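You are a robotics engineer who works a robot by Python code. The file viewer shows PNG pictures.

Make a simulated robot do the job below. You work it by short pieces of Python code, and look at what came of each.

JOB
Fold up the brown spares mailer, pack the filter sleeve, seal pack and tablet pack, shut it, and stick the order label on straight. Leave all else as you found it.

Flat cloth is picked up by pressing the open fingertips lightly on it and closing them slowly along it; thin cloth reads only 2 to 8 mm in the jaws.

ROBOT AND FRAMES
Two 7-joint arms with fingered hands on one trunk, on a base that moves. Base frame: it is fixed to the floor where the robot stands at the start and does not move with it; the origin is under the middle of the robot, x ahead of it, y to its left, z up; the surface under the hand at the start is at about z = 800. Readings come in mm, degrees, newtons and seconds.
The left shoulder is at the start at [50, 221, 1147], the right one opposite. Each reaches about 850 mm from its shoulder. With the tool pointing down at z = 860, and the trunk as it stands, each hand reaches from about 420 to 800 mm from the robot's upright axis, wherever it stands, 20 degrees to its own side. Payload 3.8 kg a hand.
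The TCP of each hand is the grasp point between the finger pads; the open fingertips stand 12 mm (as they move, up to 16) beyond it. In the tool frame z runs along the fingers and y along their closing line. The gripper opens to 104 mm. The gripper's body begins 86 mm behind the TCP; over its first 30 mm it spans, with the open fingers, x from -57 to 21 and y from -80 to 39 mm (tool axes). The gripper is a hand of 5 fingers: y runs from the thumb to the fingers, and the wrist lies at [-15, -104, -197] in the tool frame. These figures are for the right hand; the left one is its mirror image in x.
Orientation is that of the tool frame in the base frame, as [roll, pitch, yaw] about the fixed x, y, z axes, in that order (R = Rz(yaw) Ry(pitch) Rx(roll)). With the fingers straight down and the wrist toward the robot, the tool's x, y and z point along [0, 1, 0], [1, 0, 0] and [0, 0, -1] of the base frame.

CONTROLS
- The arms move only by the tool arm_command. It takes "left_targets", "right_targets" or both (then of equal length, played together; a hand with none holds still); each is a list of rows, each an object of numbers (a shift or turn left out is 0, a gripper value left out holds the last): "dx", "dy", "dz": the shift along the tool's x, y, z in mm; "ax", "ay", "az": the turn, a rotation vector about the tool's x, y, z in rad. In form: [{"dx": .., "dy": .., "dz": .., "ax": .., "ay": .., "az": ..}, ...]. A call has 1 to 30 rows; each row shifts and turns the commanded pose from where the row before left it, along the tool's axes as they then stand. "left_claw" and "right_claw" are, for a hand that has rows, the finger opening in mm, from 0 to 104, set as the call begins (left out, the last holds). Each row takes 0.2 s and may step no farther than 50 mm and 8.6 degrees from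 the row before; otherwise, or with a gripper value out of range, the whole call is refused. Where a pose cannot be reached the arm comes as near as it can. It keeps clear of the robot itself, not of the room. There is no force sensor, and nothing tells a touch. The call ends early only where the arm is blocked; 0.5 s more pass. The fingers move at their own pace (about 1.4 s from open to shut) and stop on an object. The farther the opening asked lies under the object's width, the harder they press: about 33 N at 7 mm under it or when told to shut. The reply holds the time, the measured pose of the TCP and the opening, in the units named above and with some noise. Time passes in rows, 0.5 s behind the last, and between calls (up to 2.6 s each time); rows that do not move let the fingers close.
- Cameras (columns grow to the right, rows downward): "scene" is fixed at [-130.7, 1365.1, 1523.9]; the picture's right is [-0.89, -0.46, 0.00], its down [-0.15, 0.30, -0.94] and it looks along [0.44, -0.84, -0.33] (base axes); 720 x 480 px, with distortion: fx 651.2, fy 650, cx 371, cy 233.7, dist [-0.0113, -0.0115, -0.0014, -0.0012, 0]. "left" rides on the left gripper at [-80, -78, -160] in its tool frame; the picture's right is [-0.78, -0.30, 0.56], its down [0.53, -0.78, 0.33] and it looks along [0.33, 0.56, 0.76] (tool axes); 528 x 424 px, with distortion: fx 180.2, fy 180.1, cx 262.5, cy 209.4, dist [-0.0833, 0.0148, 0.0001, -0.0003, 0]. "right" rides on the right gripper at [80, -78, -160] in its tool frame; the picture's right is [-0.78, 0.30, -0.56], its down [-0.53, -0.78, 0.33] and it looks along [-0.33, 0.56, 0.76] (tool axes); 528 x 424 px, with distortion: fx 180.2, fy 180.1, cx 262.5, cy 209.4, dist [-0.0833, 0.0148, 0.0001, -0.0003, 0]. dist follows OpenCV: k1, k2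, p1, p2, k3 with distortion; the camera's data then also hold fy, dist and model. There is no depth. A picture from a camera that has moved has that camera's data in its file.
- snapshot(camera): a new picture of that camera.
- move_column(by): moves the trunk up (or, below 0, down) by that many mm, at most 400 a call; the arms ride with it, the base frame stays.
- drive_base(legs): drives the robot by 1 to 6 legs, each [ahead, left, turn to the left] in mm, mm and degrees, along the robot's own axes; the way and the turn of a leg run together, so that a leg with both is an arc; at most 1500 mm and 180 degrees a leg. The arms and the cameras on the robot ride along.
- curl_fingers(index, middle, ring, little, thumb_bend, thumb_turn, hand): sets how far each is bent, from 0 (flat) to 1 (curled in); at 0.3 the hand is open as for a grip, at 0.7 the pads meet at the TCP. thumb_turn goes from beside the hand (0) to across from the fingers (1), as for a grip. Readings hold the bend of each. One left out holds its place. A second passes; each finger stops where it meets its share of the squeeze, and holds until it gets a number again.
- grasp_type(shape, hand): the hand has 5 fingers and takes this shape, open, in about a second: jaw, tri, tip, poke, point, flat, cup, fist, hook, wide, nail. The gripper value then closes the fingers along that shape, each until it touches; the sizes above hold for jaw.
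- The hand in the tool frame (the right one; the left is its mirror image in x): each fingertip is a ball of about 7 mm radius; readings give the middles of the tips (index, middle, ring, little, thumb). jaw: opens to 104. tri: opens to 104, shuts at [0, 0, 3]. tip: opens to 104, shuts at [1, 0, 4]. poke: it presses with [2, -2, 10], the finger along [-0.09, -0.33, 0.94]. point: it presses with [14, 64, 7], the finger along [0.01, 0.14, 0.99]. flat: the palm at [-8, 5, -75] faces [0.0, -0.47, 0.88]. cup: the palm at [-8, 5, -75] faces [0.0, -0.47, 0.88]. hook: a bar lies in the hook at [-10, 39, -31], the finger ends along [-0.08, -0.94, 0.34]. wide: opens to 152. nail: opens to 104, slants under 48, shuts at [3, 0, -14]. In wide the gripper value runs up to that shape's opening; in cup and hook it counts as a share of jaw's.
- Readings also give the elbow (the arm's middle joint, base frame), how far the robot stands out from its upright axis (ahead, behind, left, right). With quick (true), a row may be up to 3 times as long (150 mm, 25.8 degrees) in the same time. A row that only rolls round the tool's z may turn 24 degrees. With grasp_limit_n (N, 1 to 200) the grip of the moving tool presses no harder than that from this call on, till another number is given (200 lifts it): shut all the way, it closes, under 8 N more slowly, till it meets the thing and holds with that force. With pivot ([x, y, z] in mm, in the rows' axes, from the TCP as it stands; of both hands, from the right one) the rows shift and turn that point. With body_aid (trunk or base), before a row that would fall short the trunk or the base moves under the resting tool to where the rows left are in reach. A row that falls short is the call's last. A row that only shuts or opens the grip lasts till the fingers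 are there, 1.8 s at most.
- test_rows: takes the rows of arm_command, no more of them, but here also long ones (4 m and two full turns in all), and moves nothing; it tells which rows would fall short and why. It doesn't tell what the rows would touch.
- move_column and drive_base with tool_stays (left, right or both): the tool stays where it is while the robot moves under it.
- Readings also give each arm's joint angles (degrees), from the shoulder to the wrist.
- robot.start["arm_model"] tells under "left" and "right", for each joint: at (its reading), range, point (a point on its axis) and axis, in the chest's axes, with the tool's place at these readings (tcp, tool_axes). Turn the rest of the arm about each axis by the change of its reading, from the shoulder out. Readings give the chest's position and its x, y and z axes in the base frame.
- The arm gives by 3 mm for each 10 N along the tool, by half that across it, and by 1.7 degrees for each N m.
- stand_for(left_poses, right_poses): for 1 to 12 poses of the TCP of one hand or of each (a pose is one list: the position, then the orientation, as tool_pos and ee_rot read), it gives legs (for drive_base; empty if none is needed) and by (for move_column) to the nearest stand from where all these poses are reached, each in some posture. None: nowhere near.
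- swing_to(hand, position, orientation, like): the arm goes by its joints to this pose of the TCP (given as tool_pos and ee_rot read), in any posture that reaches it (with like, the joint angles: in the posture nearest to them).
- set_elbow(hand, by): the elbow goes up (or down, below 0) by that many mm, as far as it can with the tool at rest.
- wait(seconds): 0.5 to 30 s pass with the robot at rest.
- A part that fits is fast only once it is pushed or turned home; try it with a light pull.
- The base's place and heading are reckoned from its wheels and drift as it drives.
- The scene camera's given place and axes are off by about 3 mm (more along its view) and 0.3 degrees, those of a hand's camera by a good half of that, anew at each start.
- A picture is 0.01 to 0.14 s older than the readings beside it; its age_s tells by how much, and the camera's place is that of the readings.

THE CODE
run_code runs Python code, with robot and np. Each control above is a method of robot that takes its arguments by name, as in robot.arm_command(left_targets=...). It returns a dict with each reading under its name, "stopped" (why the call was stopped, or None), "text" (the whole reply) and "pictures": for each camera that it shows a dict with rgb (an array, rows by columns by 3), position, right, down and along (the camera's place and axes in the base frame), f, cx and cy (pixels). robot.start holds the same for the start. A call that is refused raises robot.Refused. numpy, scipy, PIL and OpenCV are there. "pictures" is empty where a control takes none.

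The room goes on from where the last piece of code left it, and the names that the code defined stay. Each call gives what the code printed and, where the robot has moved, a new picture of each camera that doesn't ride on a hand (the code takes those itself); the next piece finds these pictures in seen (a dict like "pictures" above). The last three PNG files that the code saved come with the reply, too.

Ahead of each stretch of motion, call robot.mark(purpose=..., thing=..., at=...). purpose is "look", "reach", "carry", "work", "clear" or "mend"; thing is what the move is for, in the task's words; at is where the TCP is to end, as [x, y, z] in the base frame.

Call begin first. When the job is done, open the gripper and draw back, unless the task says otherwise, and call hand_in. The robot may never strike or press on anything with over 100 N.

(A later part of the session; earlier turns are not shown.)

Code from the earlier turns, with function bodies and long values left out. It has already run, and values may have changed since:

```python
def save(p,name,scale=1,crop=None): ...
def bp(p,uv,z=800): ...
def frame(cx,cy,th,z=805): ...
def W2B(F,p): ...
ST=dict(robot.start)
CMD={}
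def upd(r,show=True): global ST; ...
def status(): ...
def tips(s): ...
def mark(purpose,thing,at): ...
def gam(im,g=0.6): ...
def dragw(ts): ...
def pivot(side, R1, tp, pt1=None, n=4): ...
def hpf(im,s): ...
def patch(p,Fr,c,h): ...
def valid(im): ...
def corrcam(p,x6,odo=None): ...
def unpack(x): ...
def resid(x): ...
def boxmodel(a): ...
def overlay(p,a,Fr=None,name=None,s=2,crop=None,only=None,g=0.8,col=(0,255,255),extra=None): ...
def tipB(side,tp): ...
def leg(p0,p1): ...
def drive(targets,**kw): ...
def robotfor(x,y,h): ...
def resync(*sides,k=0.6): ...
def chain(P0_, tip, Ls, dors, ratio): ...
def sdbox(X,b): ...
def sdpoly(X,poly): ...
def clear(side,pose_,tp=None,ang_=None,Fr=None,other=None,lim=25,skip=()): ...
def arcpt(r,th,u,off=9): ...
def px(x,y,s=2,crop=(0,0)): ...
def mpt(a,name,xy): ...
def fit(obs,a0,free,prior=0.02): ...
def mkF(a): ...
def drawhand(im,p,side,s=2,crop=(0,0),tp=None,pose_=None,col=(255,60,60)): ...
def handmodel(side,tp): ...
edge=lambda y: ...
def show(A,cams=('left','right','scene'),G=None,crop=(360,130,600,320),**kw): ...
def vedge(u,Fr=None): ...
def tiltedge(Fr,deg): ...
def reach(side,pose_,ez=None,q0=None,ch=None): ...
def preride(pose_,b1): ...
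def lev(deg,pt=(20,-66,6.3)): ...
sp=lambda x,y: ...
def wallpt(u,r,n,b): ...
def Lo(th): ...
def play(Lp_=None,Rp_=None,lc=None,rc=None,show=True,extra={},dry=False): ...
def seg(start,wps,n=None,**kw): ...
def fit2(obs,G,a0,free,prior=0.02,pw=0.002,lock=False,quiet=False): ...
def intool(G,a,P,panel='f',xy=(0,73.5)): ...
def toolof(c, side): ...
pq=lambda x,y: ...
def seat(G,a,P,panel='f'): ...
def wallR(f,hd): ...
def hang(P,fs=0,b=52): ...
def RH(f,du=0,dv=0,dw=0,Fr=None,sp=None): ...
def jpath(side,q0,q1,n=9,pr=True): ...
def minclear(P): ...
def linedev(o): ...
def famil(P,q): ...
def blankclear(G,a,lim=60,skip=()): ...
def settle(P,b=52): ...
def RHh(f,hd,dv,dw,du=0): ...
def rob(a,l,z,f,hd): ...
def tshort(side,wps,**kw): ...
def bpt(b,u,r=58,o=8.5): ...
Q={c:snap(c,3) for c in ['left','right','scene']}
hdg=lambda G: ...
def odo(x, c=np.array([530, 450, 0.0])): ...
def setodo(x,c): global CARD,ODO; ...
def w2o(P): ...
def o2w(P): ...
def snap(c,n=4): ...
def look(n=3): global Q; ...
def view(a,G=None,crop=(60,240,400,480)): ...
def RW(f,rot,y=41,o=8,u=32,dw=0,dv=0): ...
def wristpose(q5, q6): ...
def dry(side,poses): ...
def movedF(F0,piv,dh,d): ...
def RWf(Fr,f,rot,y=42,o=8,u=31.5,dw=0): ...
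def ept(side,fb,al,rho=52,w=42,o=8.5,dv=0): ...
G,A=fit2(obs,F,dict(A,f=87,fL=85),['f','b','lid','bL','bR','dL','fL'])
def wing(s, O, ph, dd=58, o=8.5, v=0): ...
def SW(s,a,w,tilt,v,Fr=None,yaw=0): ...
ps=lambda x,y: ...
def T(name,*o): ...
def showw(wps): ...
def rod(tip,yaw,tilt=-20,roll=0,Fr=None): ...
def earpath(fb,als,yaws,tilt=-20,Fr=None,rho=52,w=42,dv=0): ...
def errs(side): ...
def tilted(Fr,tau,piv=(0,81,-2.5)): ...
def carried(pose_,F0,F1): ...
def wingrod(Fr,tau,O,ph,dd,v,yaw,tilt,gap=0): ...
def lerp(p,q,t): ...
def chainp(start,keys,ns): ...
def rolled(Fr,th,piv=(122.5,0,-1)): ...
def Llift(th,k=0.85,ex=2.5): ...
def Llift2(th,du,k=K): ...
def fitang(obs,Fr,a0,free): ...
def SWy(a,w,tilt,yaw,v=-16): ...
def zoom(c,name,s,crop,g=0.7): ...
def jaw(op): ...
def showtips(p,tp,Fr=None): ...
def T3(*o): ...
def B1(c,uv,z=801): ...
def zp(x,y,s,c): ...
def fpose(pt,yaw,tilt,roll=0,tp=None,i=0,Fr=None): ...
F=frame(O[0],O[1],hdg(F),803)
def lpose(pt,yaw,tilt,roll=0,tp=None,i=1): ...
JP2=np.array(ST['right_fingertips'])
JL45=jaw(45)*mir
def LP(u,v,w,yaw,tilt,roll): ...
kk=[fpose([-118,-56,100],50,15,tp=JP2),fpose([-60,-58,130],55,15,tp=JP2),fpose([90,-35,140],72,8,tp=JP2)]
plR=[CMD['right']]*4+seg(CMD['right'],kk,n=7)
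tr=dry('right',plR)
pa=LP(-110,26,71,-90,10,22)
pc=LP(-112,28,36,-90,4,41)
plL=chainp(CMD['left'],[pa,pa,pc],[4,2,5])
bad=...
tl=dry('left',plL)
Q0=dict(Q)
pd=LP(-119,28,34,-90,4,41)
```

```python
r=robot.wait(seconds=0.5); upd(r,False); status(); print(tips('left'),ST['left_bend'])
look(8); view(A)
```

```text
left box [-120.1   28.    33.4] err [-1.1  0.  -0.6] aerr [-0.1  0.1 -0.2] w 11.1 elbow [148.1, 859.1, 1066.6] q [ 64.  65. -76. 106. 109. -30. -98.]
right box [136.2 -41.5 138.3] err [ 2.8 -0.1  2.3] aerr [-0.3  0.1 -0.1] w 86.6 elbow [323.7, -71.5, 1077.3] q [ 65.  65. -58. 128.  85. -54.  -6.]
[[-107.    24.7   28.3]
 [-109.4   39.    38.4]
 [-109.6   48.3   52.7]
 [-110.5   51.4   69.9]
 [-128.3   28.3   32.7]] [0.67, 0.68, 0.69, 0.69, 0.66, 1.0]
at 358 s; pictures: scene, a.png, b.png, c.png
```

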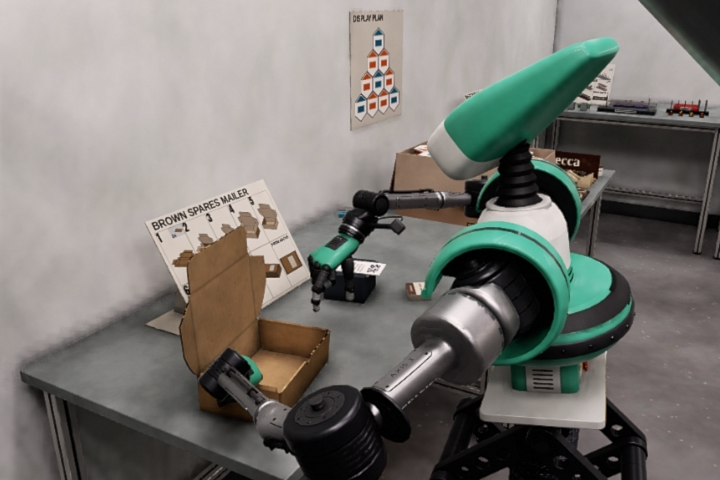

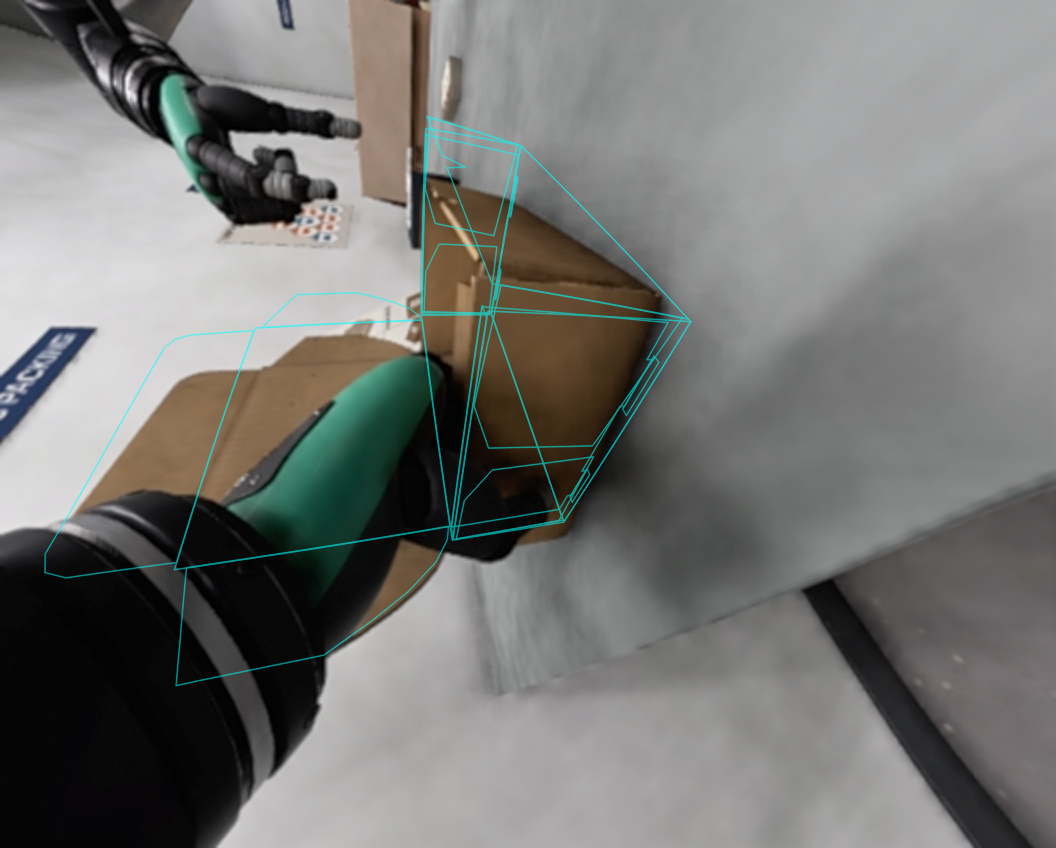

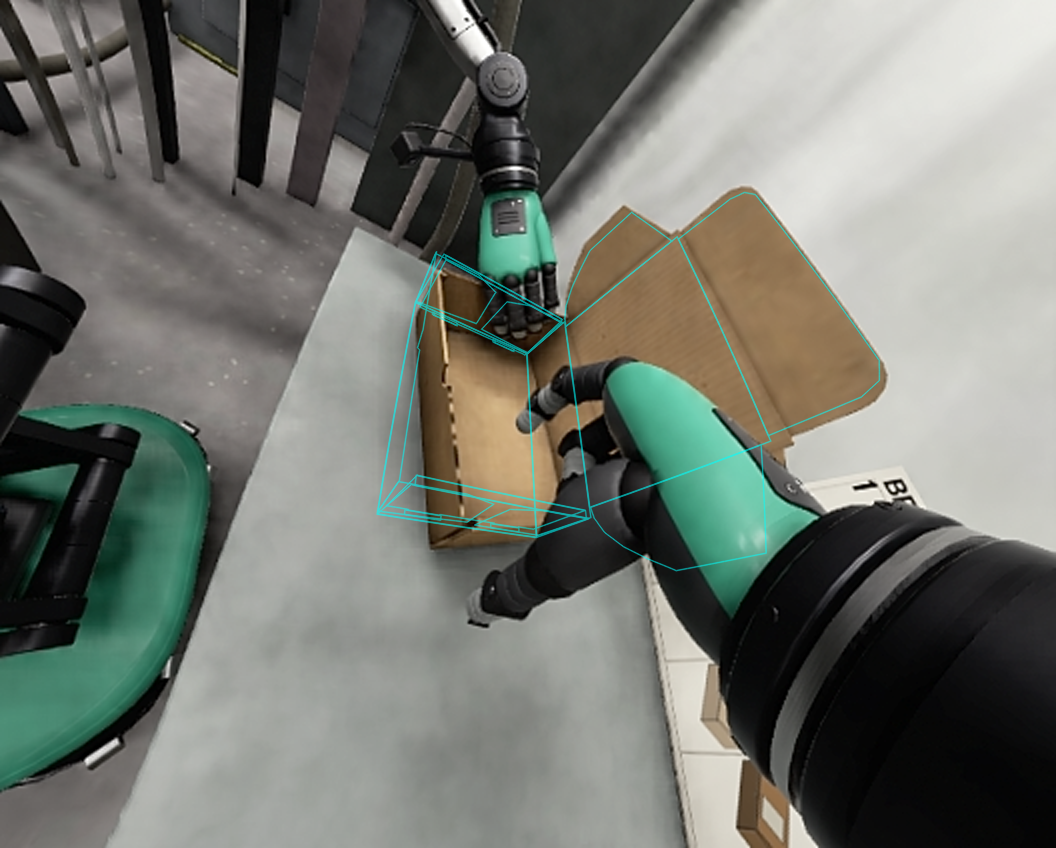

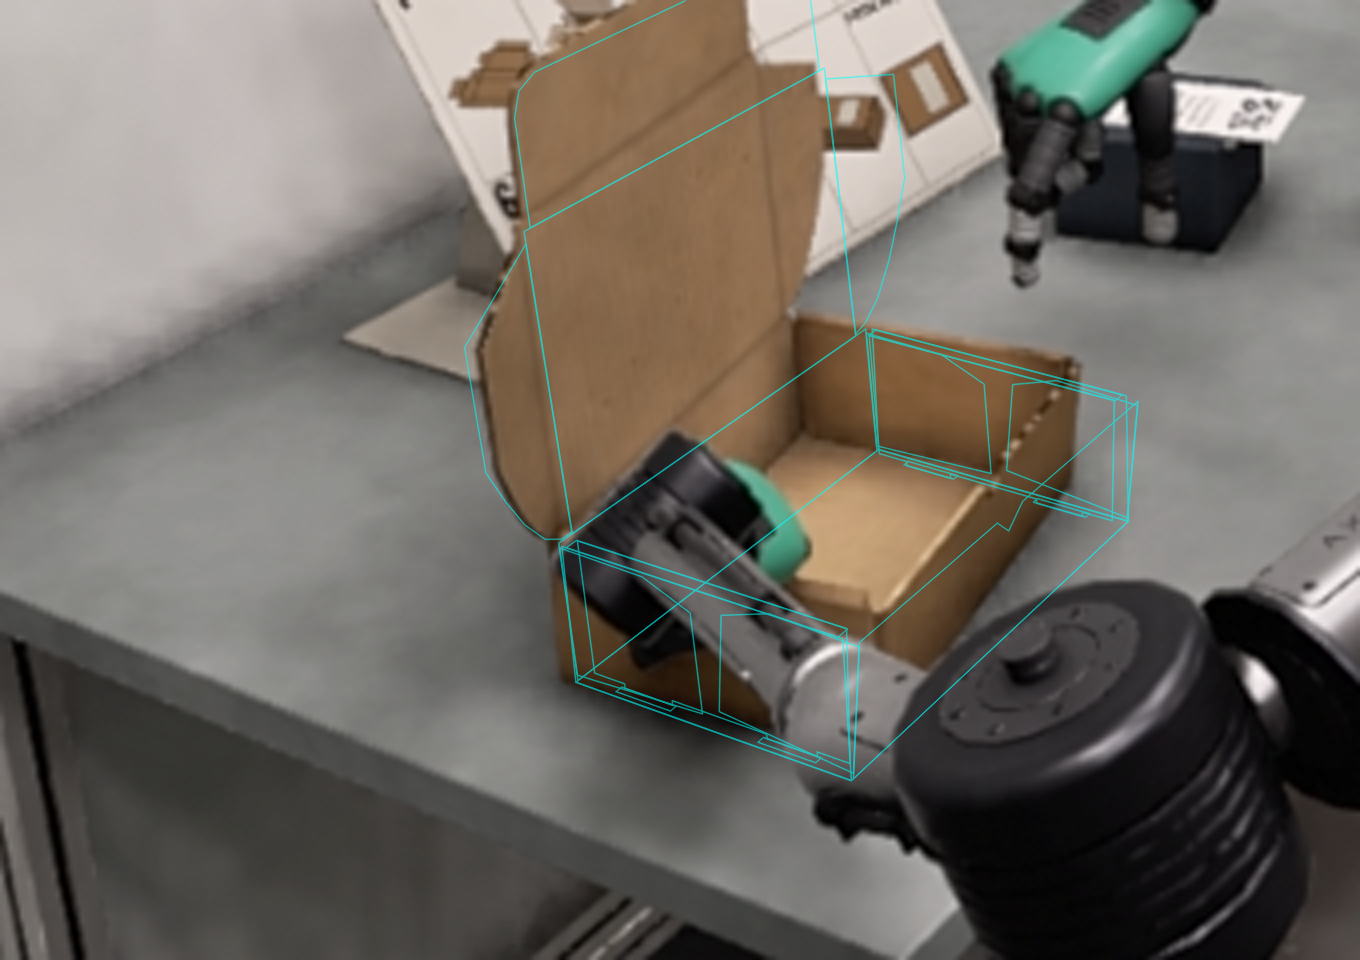

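```python
z2=lambda x,y:zp(x,y,2,(0,0))
print('FLb',T3(('left',z2(662,296)),('right',z2(416,315))),B1('left',z2(662,296)))
print('BLb',B1('left',z2(566,535)))
print('FRb',B1('right',z2(431,548)),T3(('right',z2(431,548)),('scene',zp(1075,472,4,(60,240)))))
print('ftL',T3(('left',z2(484,262)),('right',z2(441,272))))
print('ftR',T3(('left',z2(428,180)),('right',z2(465,527))))
zoom('left','a.png',10,(200,115,300,265),0.4); zoom('right','b.png',9,(200,110,310,210),0.5)
```

```text
FLb ([-102.0, -76.2, 0.2], [1.0, 0.3]) [[-99.9, -75.8, -2.0]]
BLb [[-127.7, 86.3, -2.0]]
FRb [[142.0, -30.9, -2.0]] ([143.5, -33.4, 5.2], [0.2, 0.2])
ftL ([-95.0, -79.1, 70.7], [2.1, 0.7])
ftR ([142.0, -37.6, 69.1], [0.4, 0.5])
at 358 s; pictures: a.png, b.png
```

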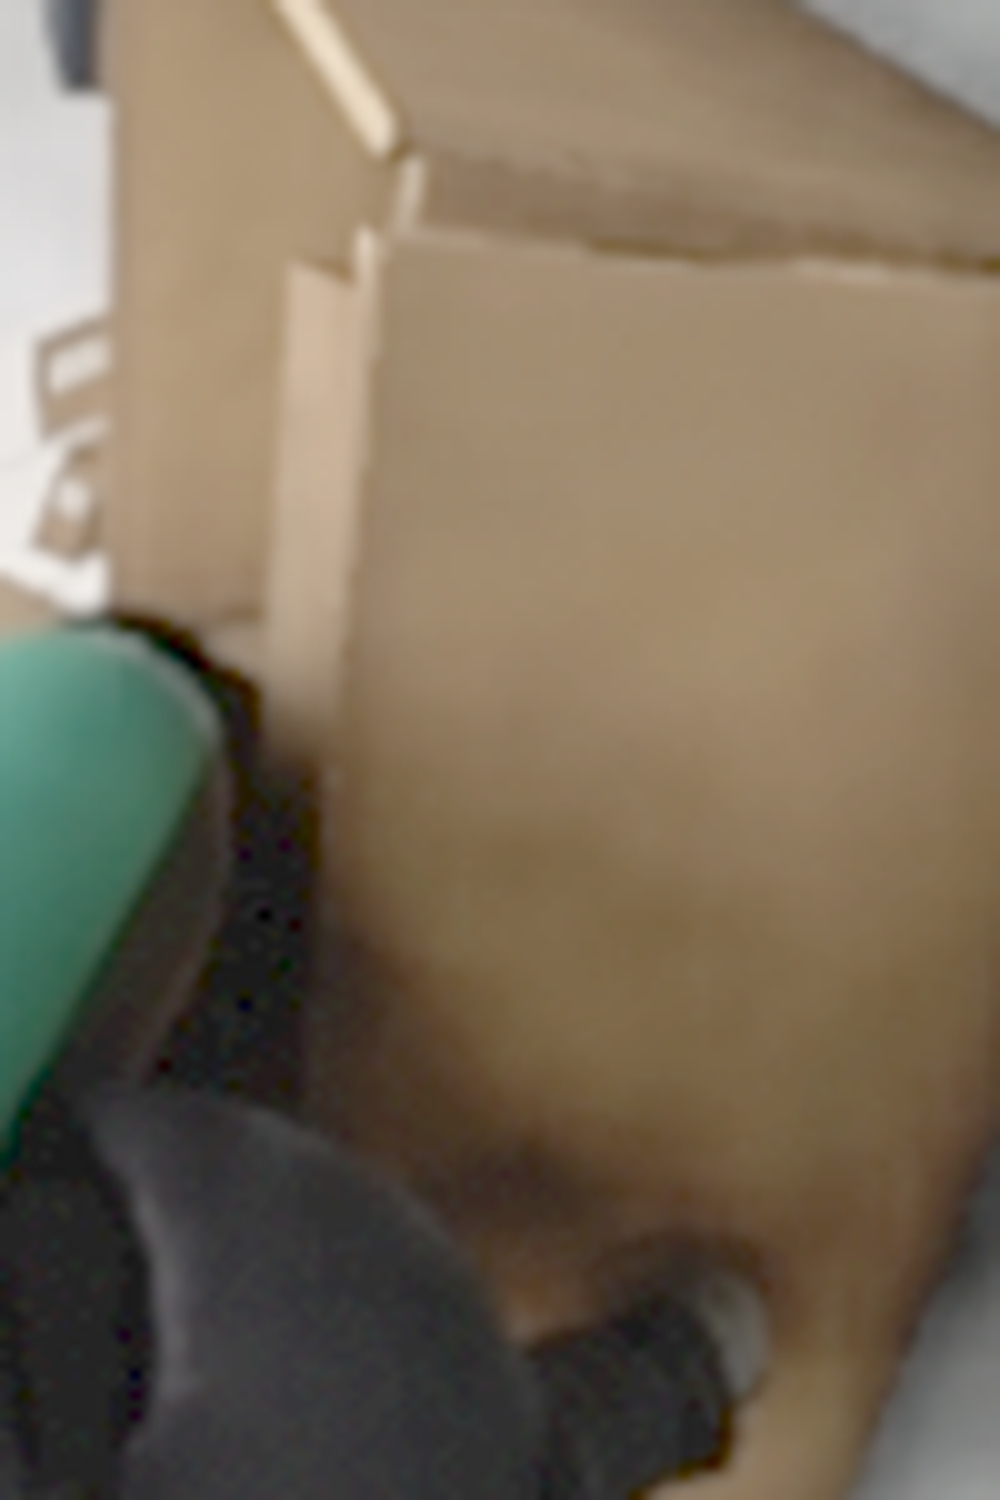

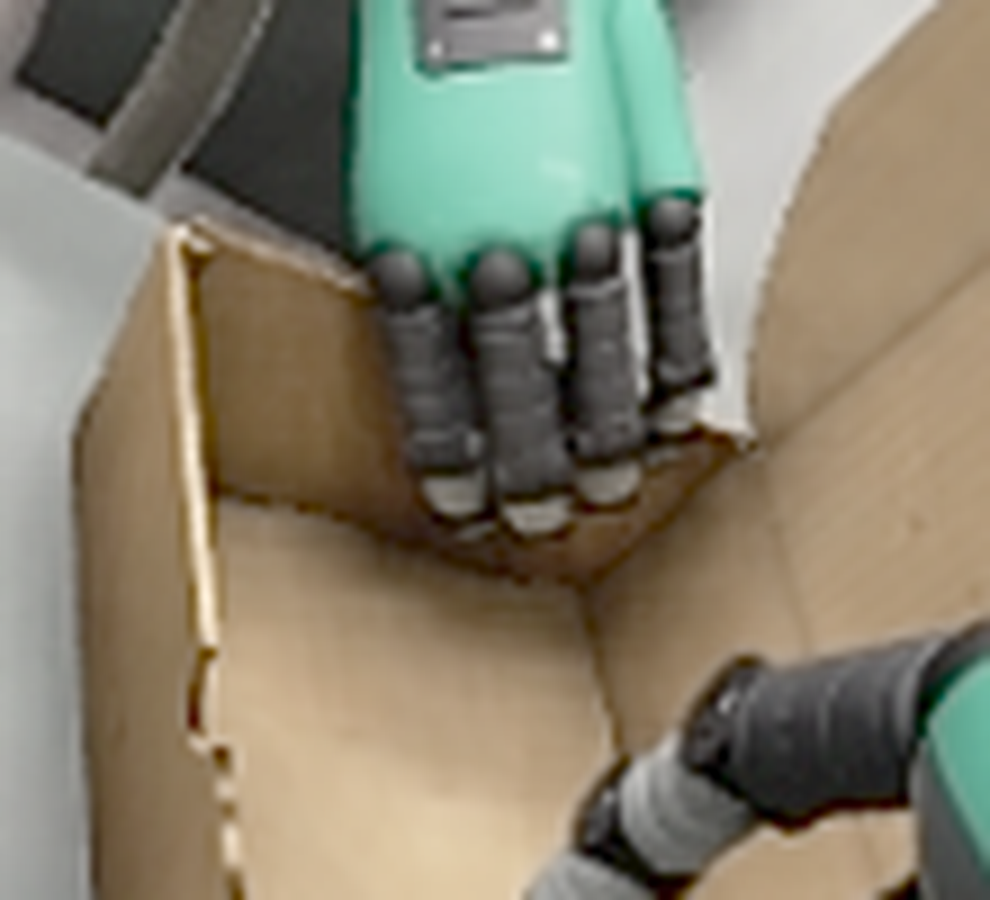

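```python
Q0=dict(Q)
pe=LP(-119,28,23,-90,4,41)
mark('work','top of the left side wall (press tabs home)',pe[0])
play(chainp(CMD['left'],[pe],[4]),None); print(tips('left'),ST['left_bend'])
look(8)
save(np.hstack([gam(q['left']['rgb'],0.4)[120:230,210:270] for q in (Q0,Q)]),'a.png',12)
save(np.hstack([gam(q['right']['rgb'],0.4)[125:185,210:290] for q in (Q0,Q)]),'b.png',10)
```

```text
left box [-118.9   26.2   29.8] err [ 0.1 -1.8  6.8] aerr [ 0.3 -0.1 -0. ] w 10.1 elbow [146.4, 861.4, 1069.5] q [ 63.  65. -76. 106. 109. -29. -99.]
right box [137.7 -44.9 138.9] err [ 4.3 -3.5  2.9] aerr [-0.3  0.1 -0.1] w 86.6 elbow [323.7, -71.5, 1077.3] q [ 64.  65. -58. 128.  84. -54.  -6.]
[[-106.4   23.1   24.5]
 [-108.4   37.1   35.3]
 [-110.3   46.3   47.9]
 [-110.2   49.4   67.2]
 [-126.4   28.    29.4]] [0.67, 0.68, 0.69, 0.7, 0.67, 1.0]
at 360 s; pictures: scene, a.png, b.png
```

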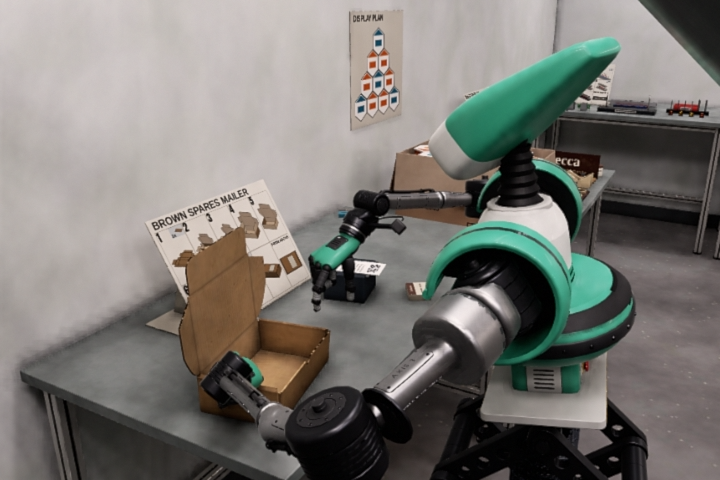

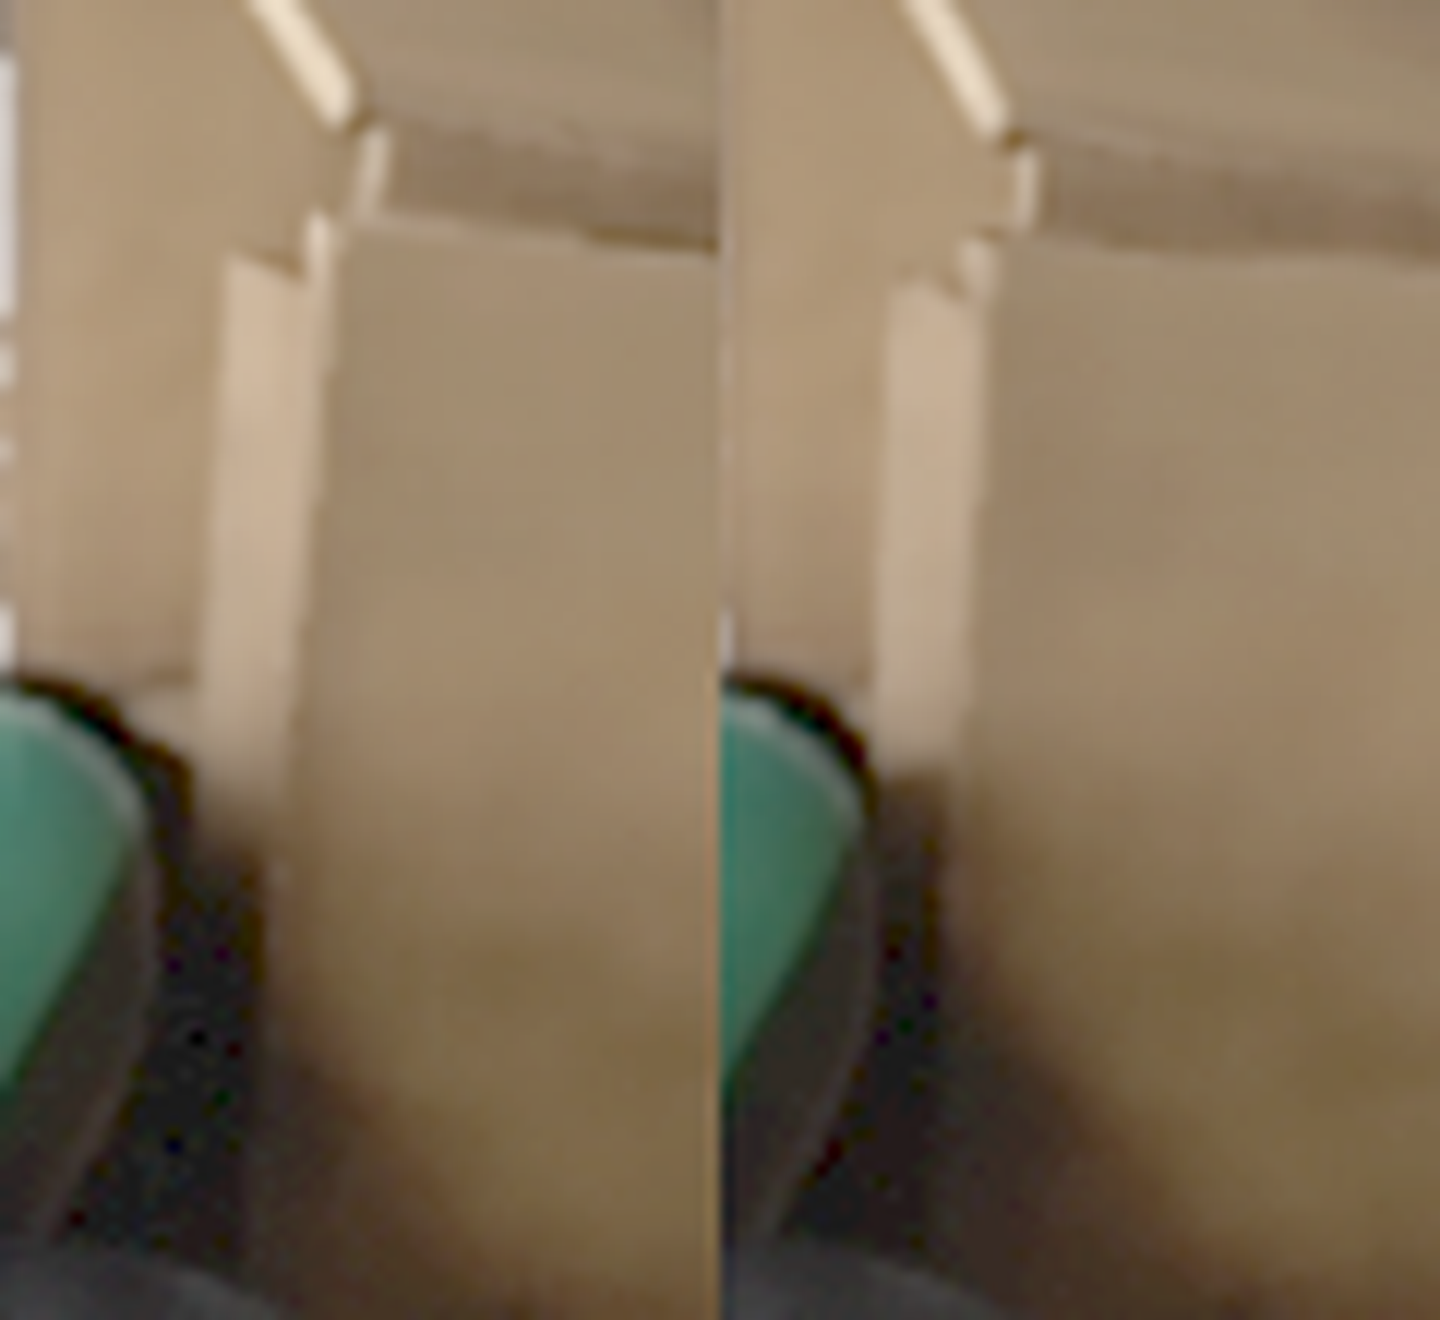

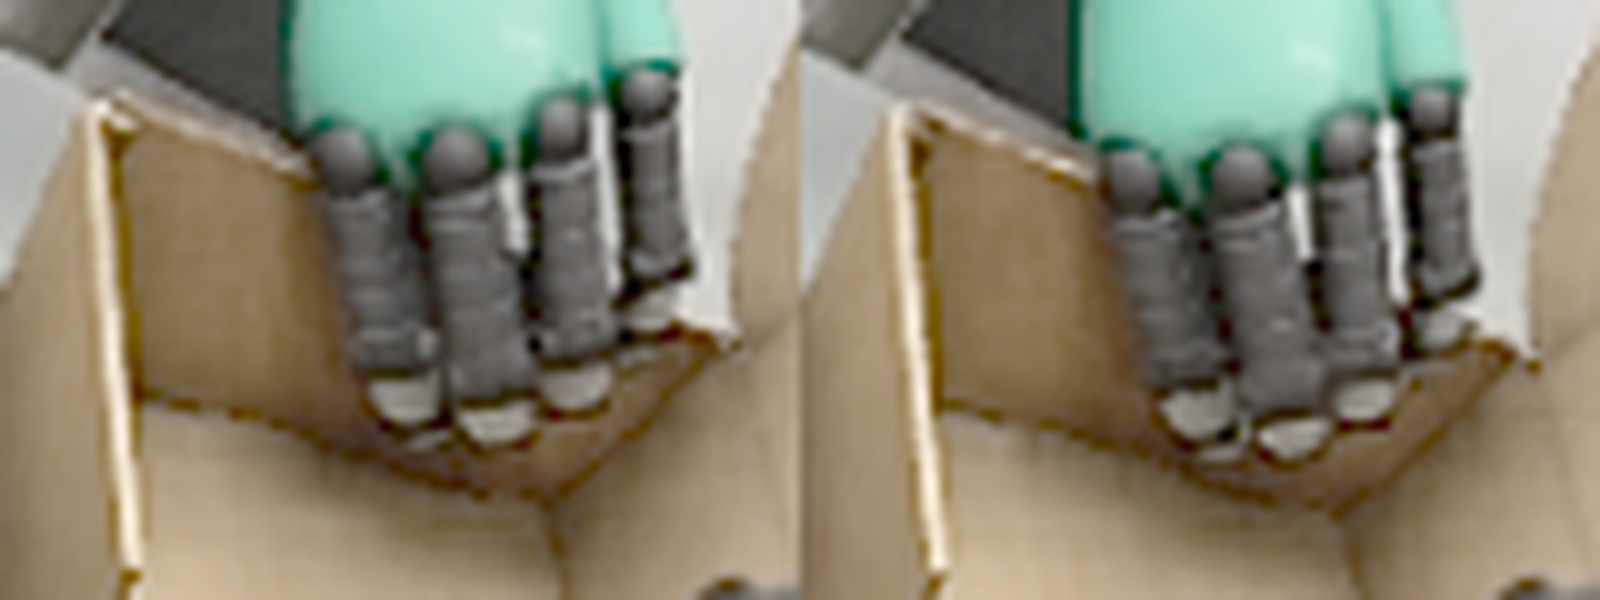

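```python
Q1=dict(Q)
pe=LP(-119,28,14,-90,4,41)
play(chainp(CMD['left'],[pe],[4]),None); print(tips('left'),ST['left_bend'])
look(8)
save(np.hstack([gam(q['left']['rgb'],0.4)[120:230,210:260] for q in (Q0,Q1,Q)]),'a.png',11)
save(np.hstack([gam(q['right']['rgb'],0.4)[125:185,210:290] for q in (Q0,Q)]),'b.png',10)
```

```text
left box [-119.2   27.5   28.2] err [-0.2 -0.5 14.2] aerr [ 0.5 -0.2  0.1] w 12.4 elbow [148.0, 855.2, 1064.2] q [ 63.  64. -75. 105. 109. -28. -99.]
right box [136.2 -45.  139.3] err [ 2.8 -3.6  3.3] aerr [-0.3  0.2  0.1] w 86.6 elbow [323.7, -71.5, 1077.3] q [ 64.  65. -58. 128.  84. -54.  -6.]
[[-106.6   24.5   23. ]
 [-108.7   38.4   33.8]
 [-109.5   48.    46.5]
 [-110.7   50.6   65.7]
 [-126.1   28.    28.2]] [0.68, 0.68, 0.69, 0.7, 0.66, 1.0]
at 361 s; pictures: scene, a.png, b.png
```

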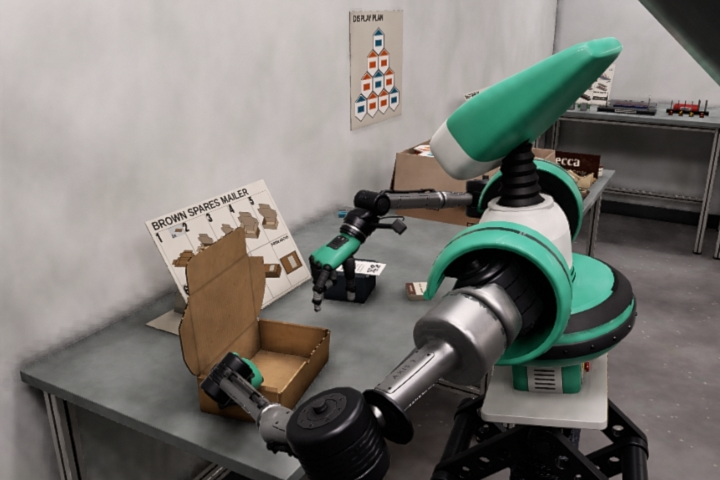

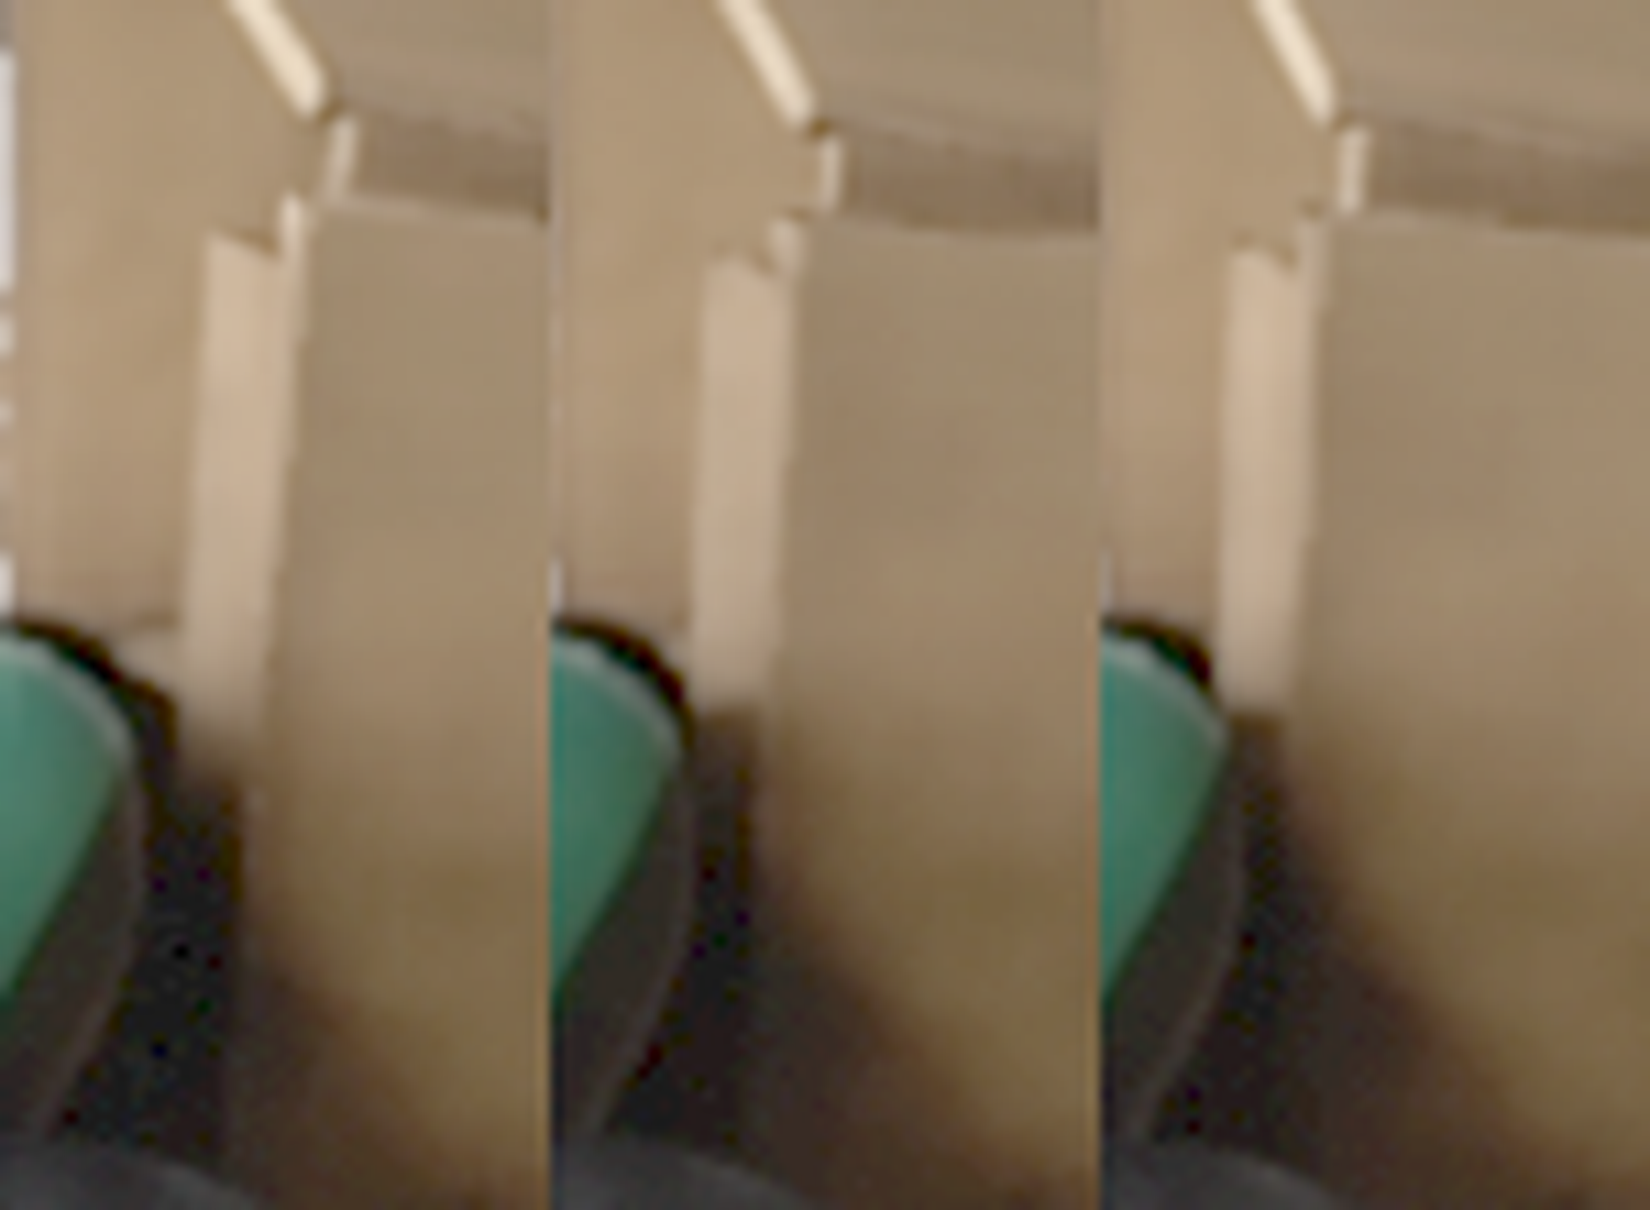

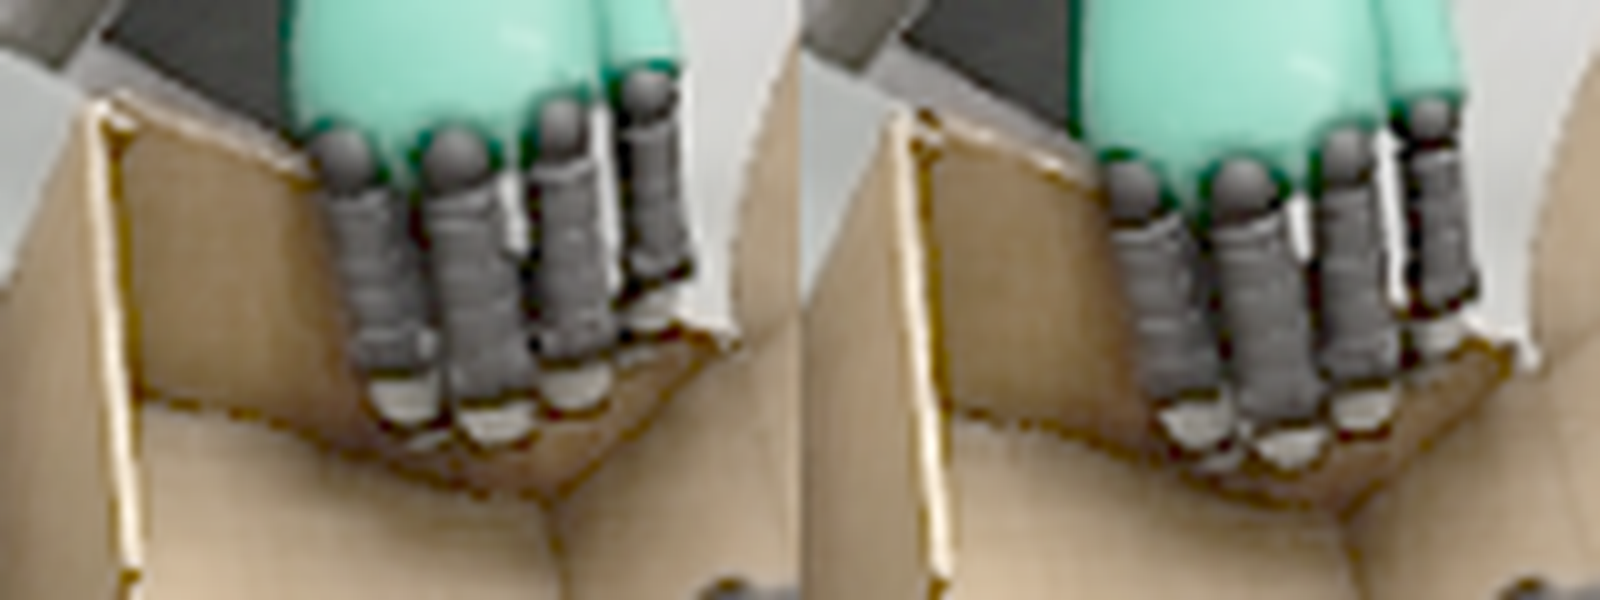

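```python
look(16)
zoom('left','a.png',24,(212,122,252,162),0.4)
zoom('left','b.png',7,(200,70,360,280),0.5)
zoom('right','c.png',16,(210,125,290,185),0.4)
print(W2B(F,Q['left']['position']))
```

```text
[-207.1 -134.5   89.6]
at 361 s; pictures: a.png, b.png, c.png
```

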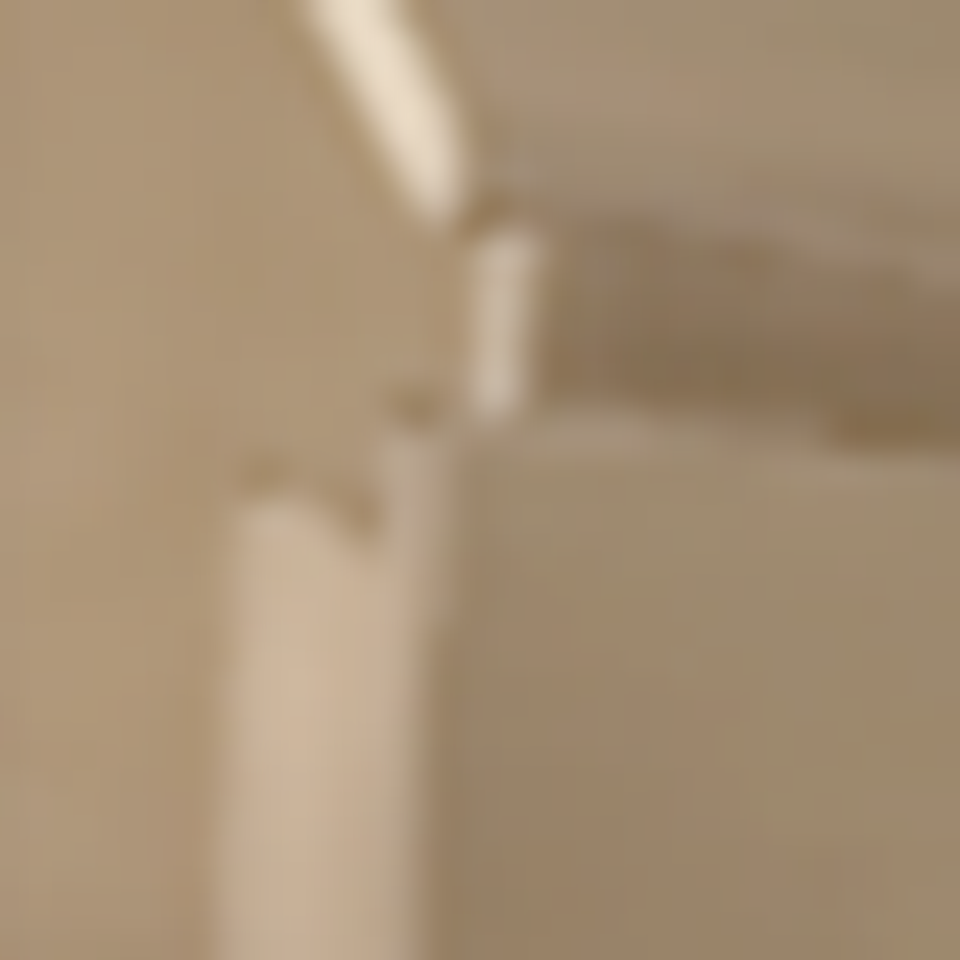

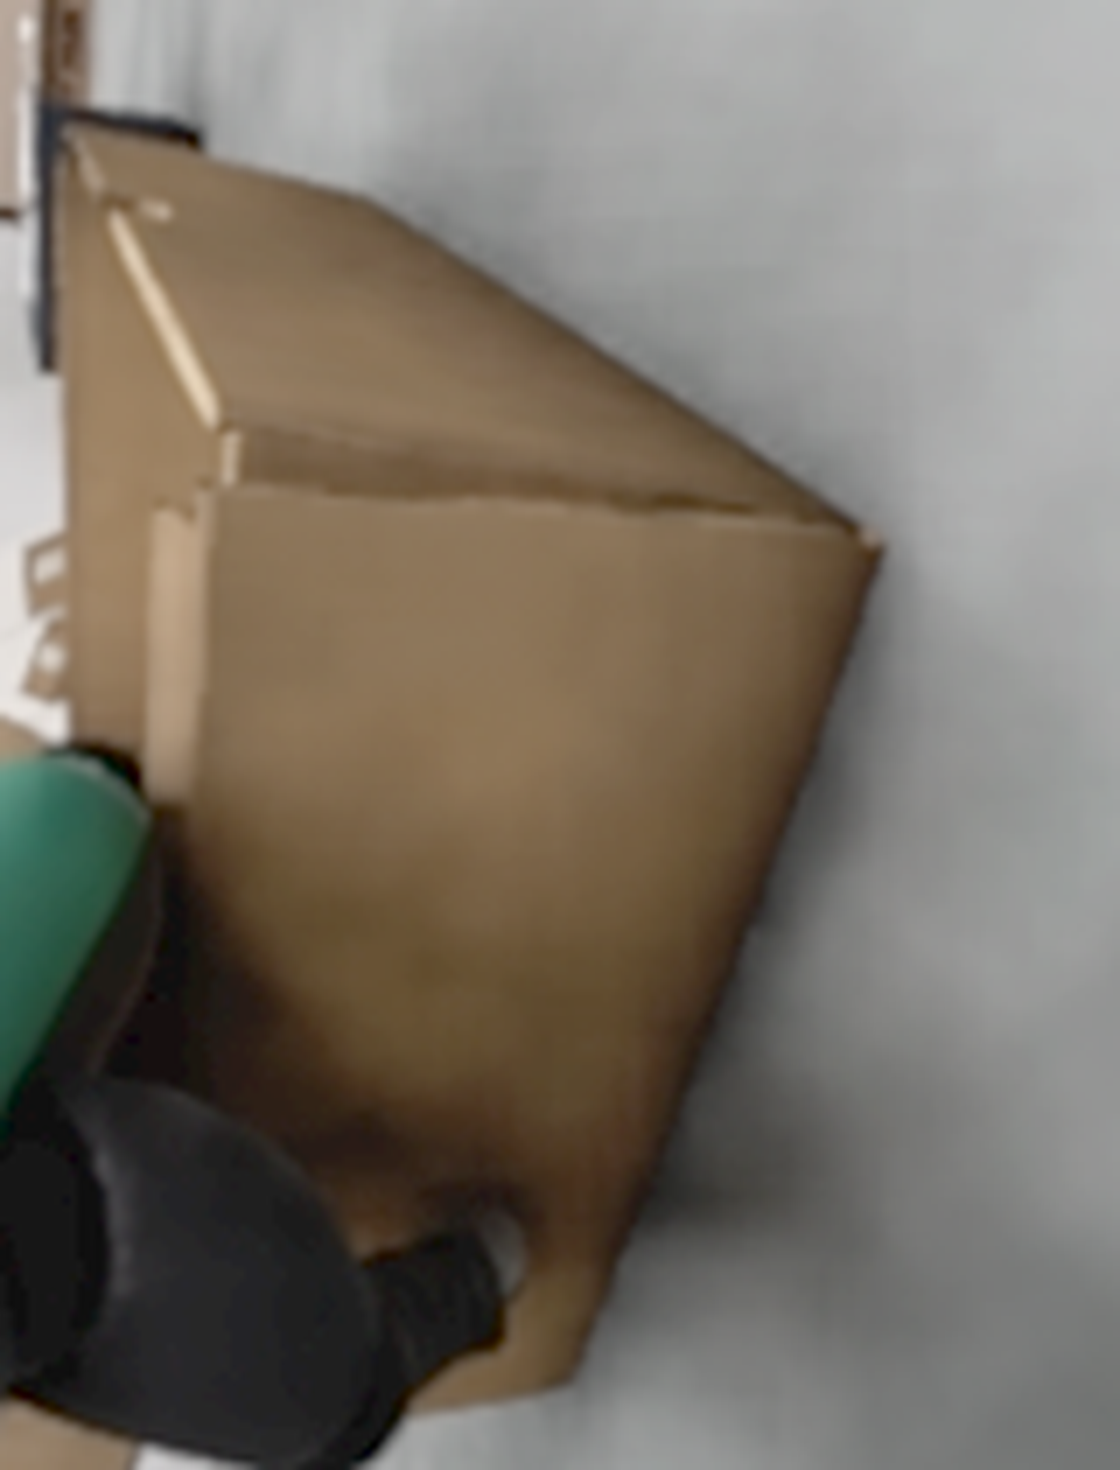

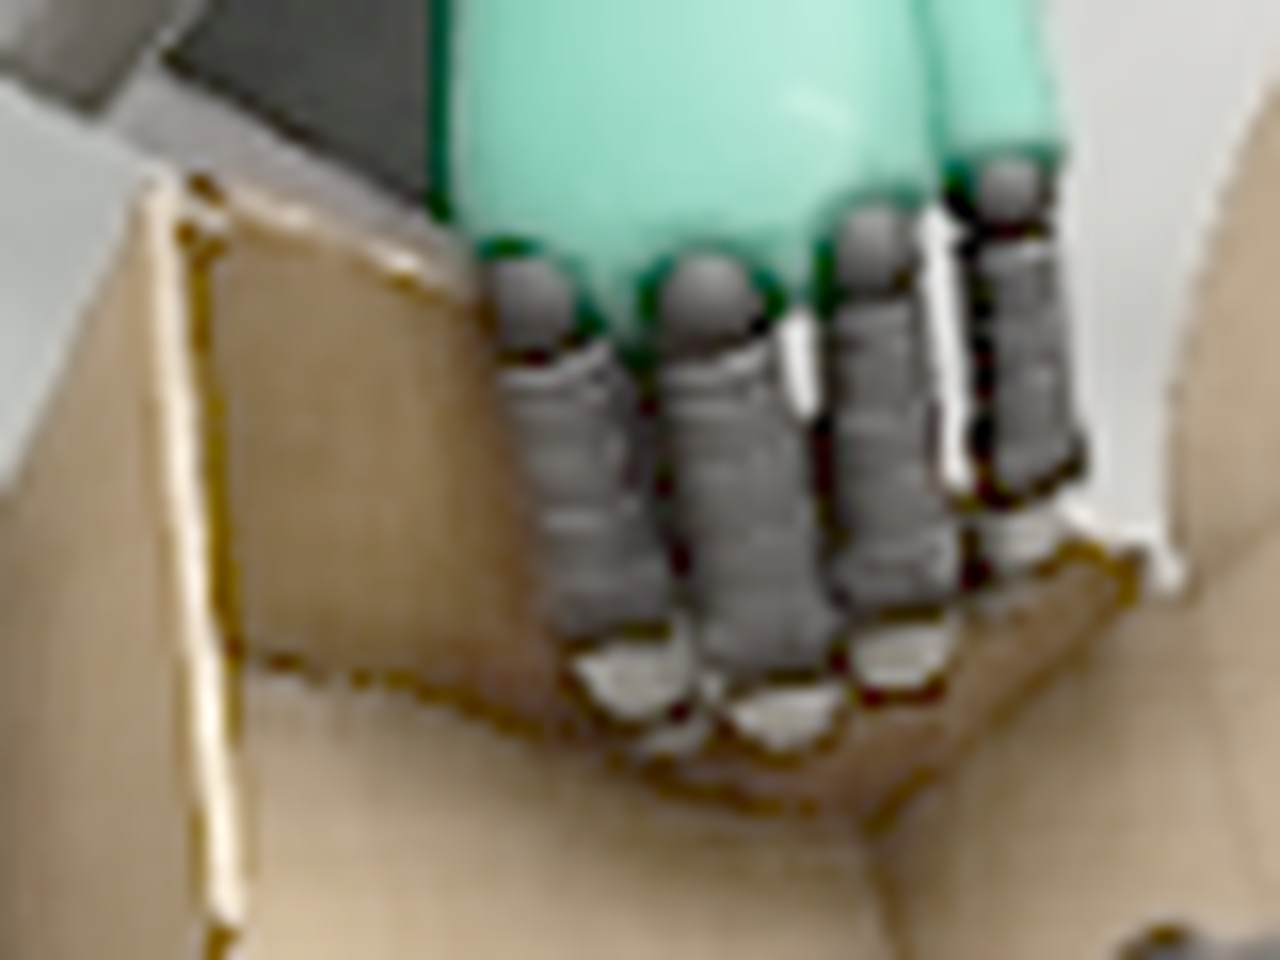

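```python
cb=(200,70)
FL=np.array(bp(Q['left'],zp(882,548,7,cb),800.5)).ravel(); BL=np.array(bp(Q['left'],zp(578,1378,7,cb),800.5)).ravel(); FR=np.array(bp(Q['left'],zp(365,200,7,cb),800.5)).ravel()
print(FL,BL,FR,np.linalg.norm(BL-FL),np.linalg.norm(FR-FL))
h=np.degrees(np.arctan2((BL-FL)[1],(BL-FL)[0])); h2=np.degrees(np.arctan2((FR-FL)[1],(FR-FL)[0]))+90; print(h,h2)
G=frame(0,0,(h+h2)/2,803); O=FL-G['R']@np.array([-122.7,-78.5,-2.5]); G=frame(O[0],O[1],(h+h2)/2,803); print(G['O'])
def ray(p,uv,G):
    c=np.array(p['position']); x=np.array(bp(p,uv,c[2]-50)).ravel(); 
    a=W2B(G,c); d=W2B(G,x)-a
    # make sure it points forward
    if (x-c)@np.array(p['along'])<0: d=-d
    return a,d/np.linalg.norm(d)
def onplane(p,uv,G,ax,val):
    a,d=ray(p,uv,G); return a+d*(val-a[ax])/d[ax]
ca=(212,122)
for nm,xy,v in [('outer top outer',(455,440),-78.5),('outer top inner',(388,425),-78.5),('strip start',(380,550),-76),('strip top inner',(245,503),-76),('strip under',(270,462),-76)]:
    print(nm,onplane(Q['left'],zp(*xy,24,ca),G,1,v), onplane(Q['left'],zp(*xy,24,ca),G,0,-122.7))
for nm,xy in [('strip edge',(222,950)),('outer edge',(420,950))]:
    print(nm,[onplane(Q['left'],zp(*xy,24,ca),G,0,u) for u in (-122.7,-120,-117,-114)])
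print('right wall top',[onplane(Q['left'],zp(x,y,7,cb),G,0,115) for x,y in [(58,200),(64,500),(70,700)]])
print('front wall top',onplane(Q['left'],zp(440,200,24,ca),G,0,-119),'ear top',onplane(Q['left'],zp(505,330,24,ca),G,0,-119))
```

```text
[450.  585.5 800.5] [600.5 619.5 800.5] [500.4 350.9 800.5] 154.2222181062004 239.99033025564464
12.716423099141256 12.108009412012493
[553.1 482.6 803. ]
Traceback (most recent call last):
  File "code268", line 17, in <module>
    print(nm,onplane(Q['left'],zp(*xy,24,ca),G,1,v), onplane(Q['left'],zp(*xy,24,ca),G,0,-122.7))
             ~~~~~~~^^^^^^^^^^^^^^^^^^^^^^^^^^^^^^^
  File "code268", line 14, in onplane
    a,d=ray(p,uv,G); return a+d*(val-a[ax])/d[ax]
        ~~~^^^^^^^^
  File "code268", line 8, in ray
    c=np.array(p['position']); x=np.array(bp(p,uv,c[2]-50)).ravel();
                                          ~~^^^^^^^^^^^^^^
  File "code2", line 23, in bp
    v=ray(p,uv); t=(z-p['position'][2])/v[:,2]
TypeError: ray() missing 1 required positional argument: 'G'
at 361 s; pictures: none, as the robot has not moved
```

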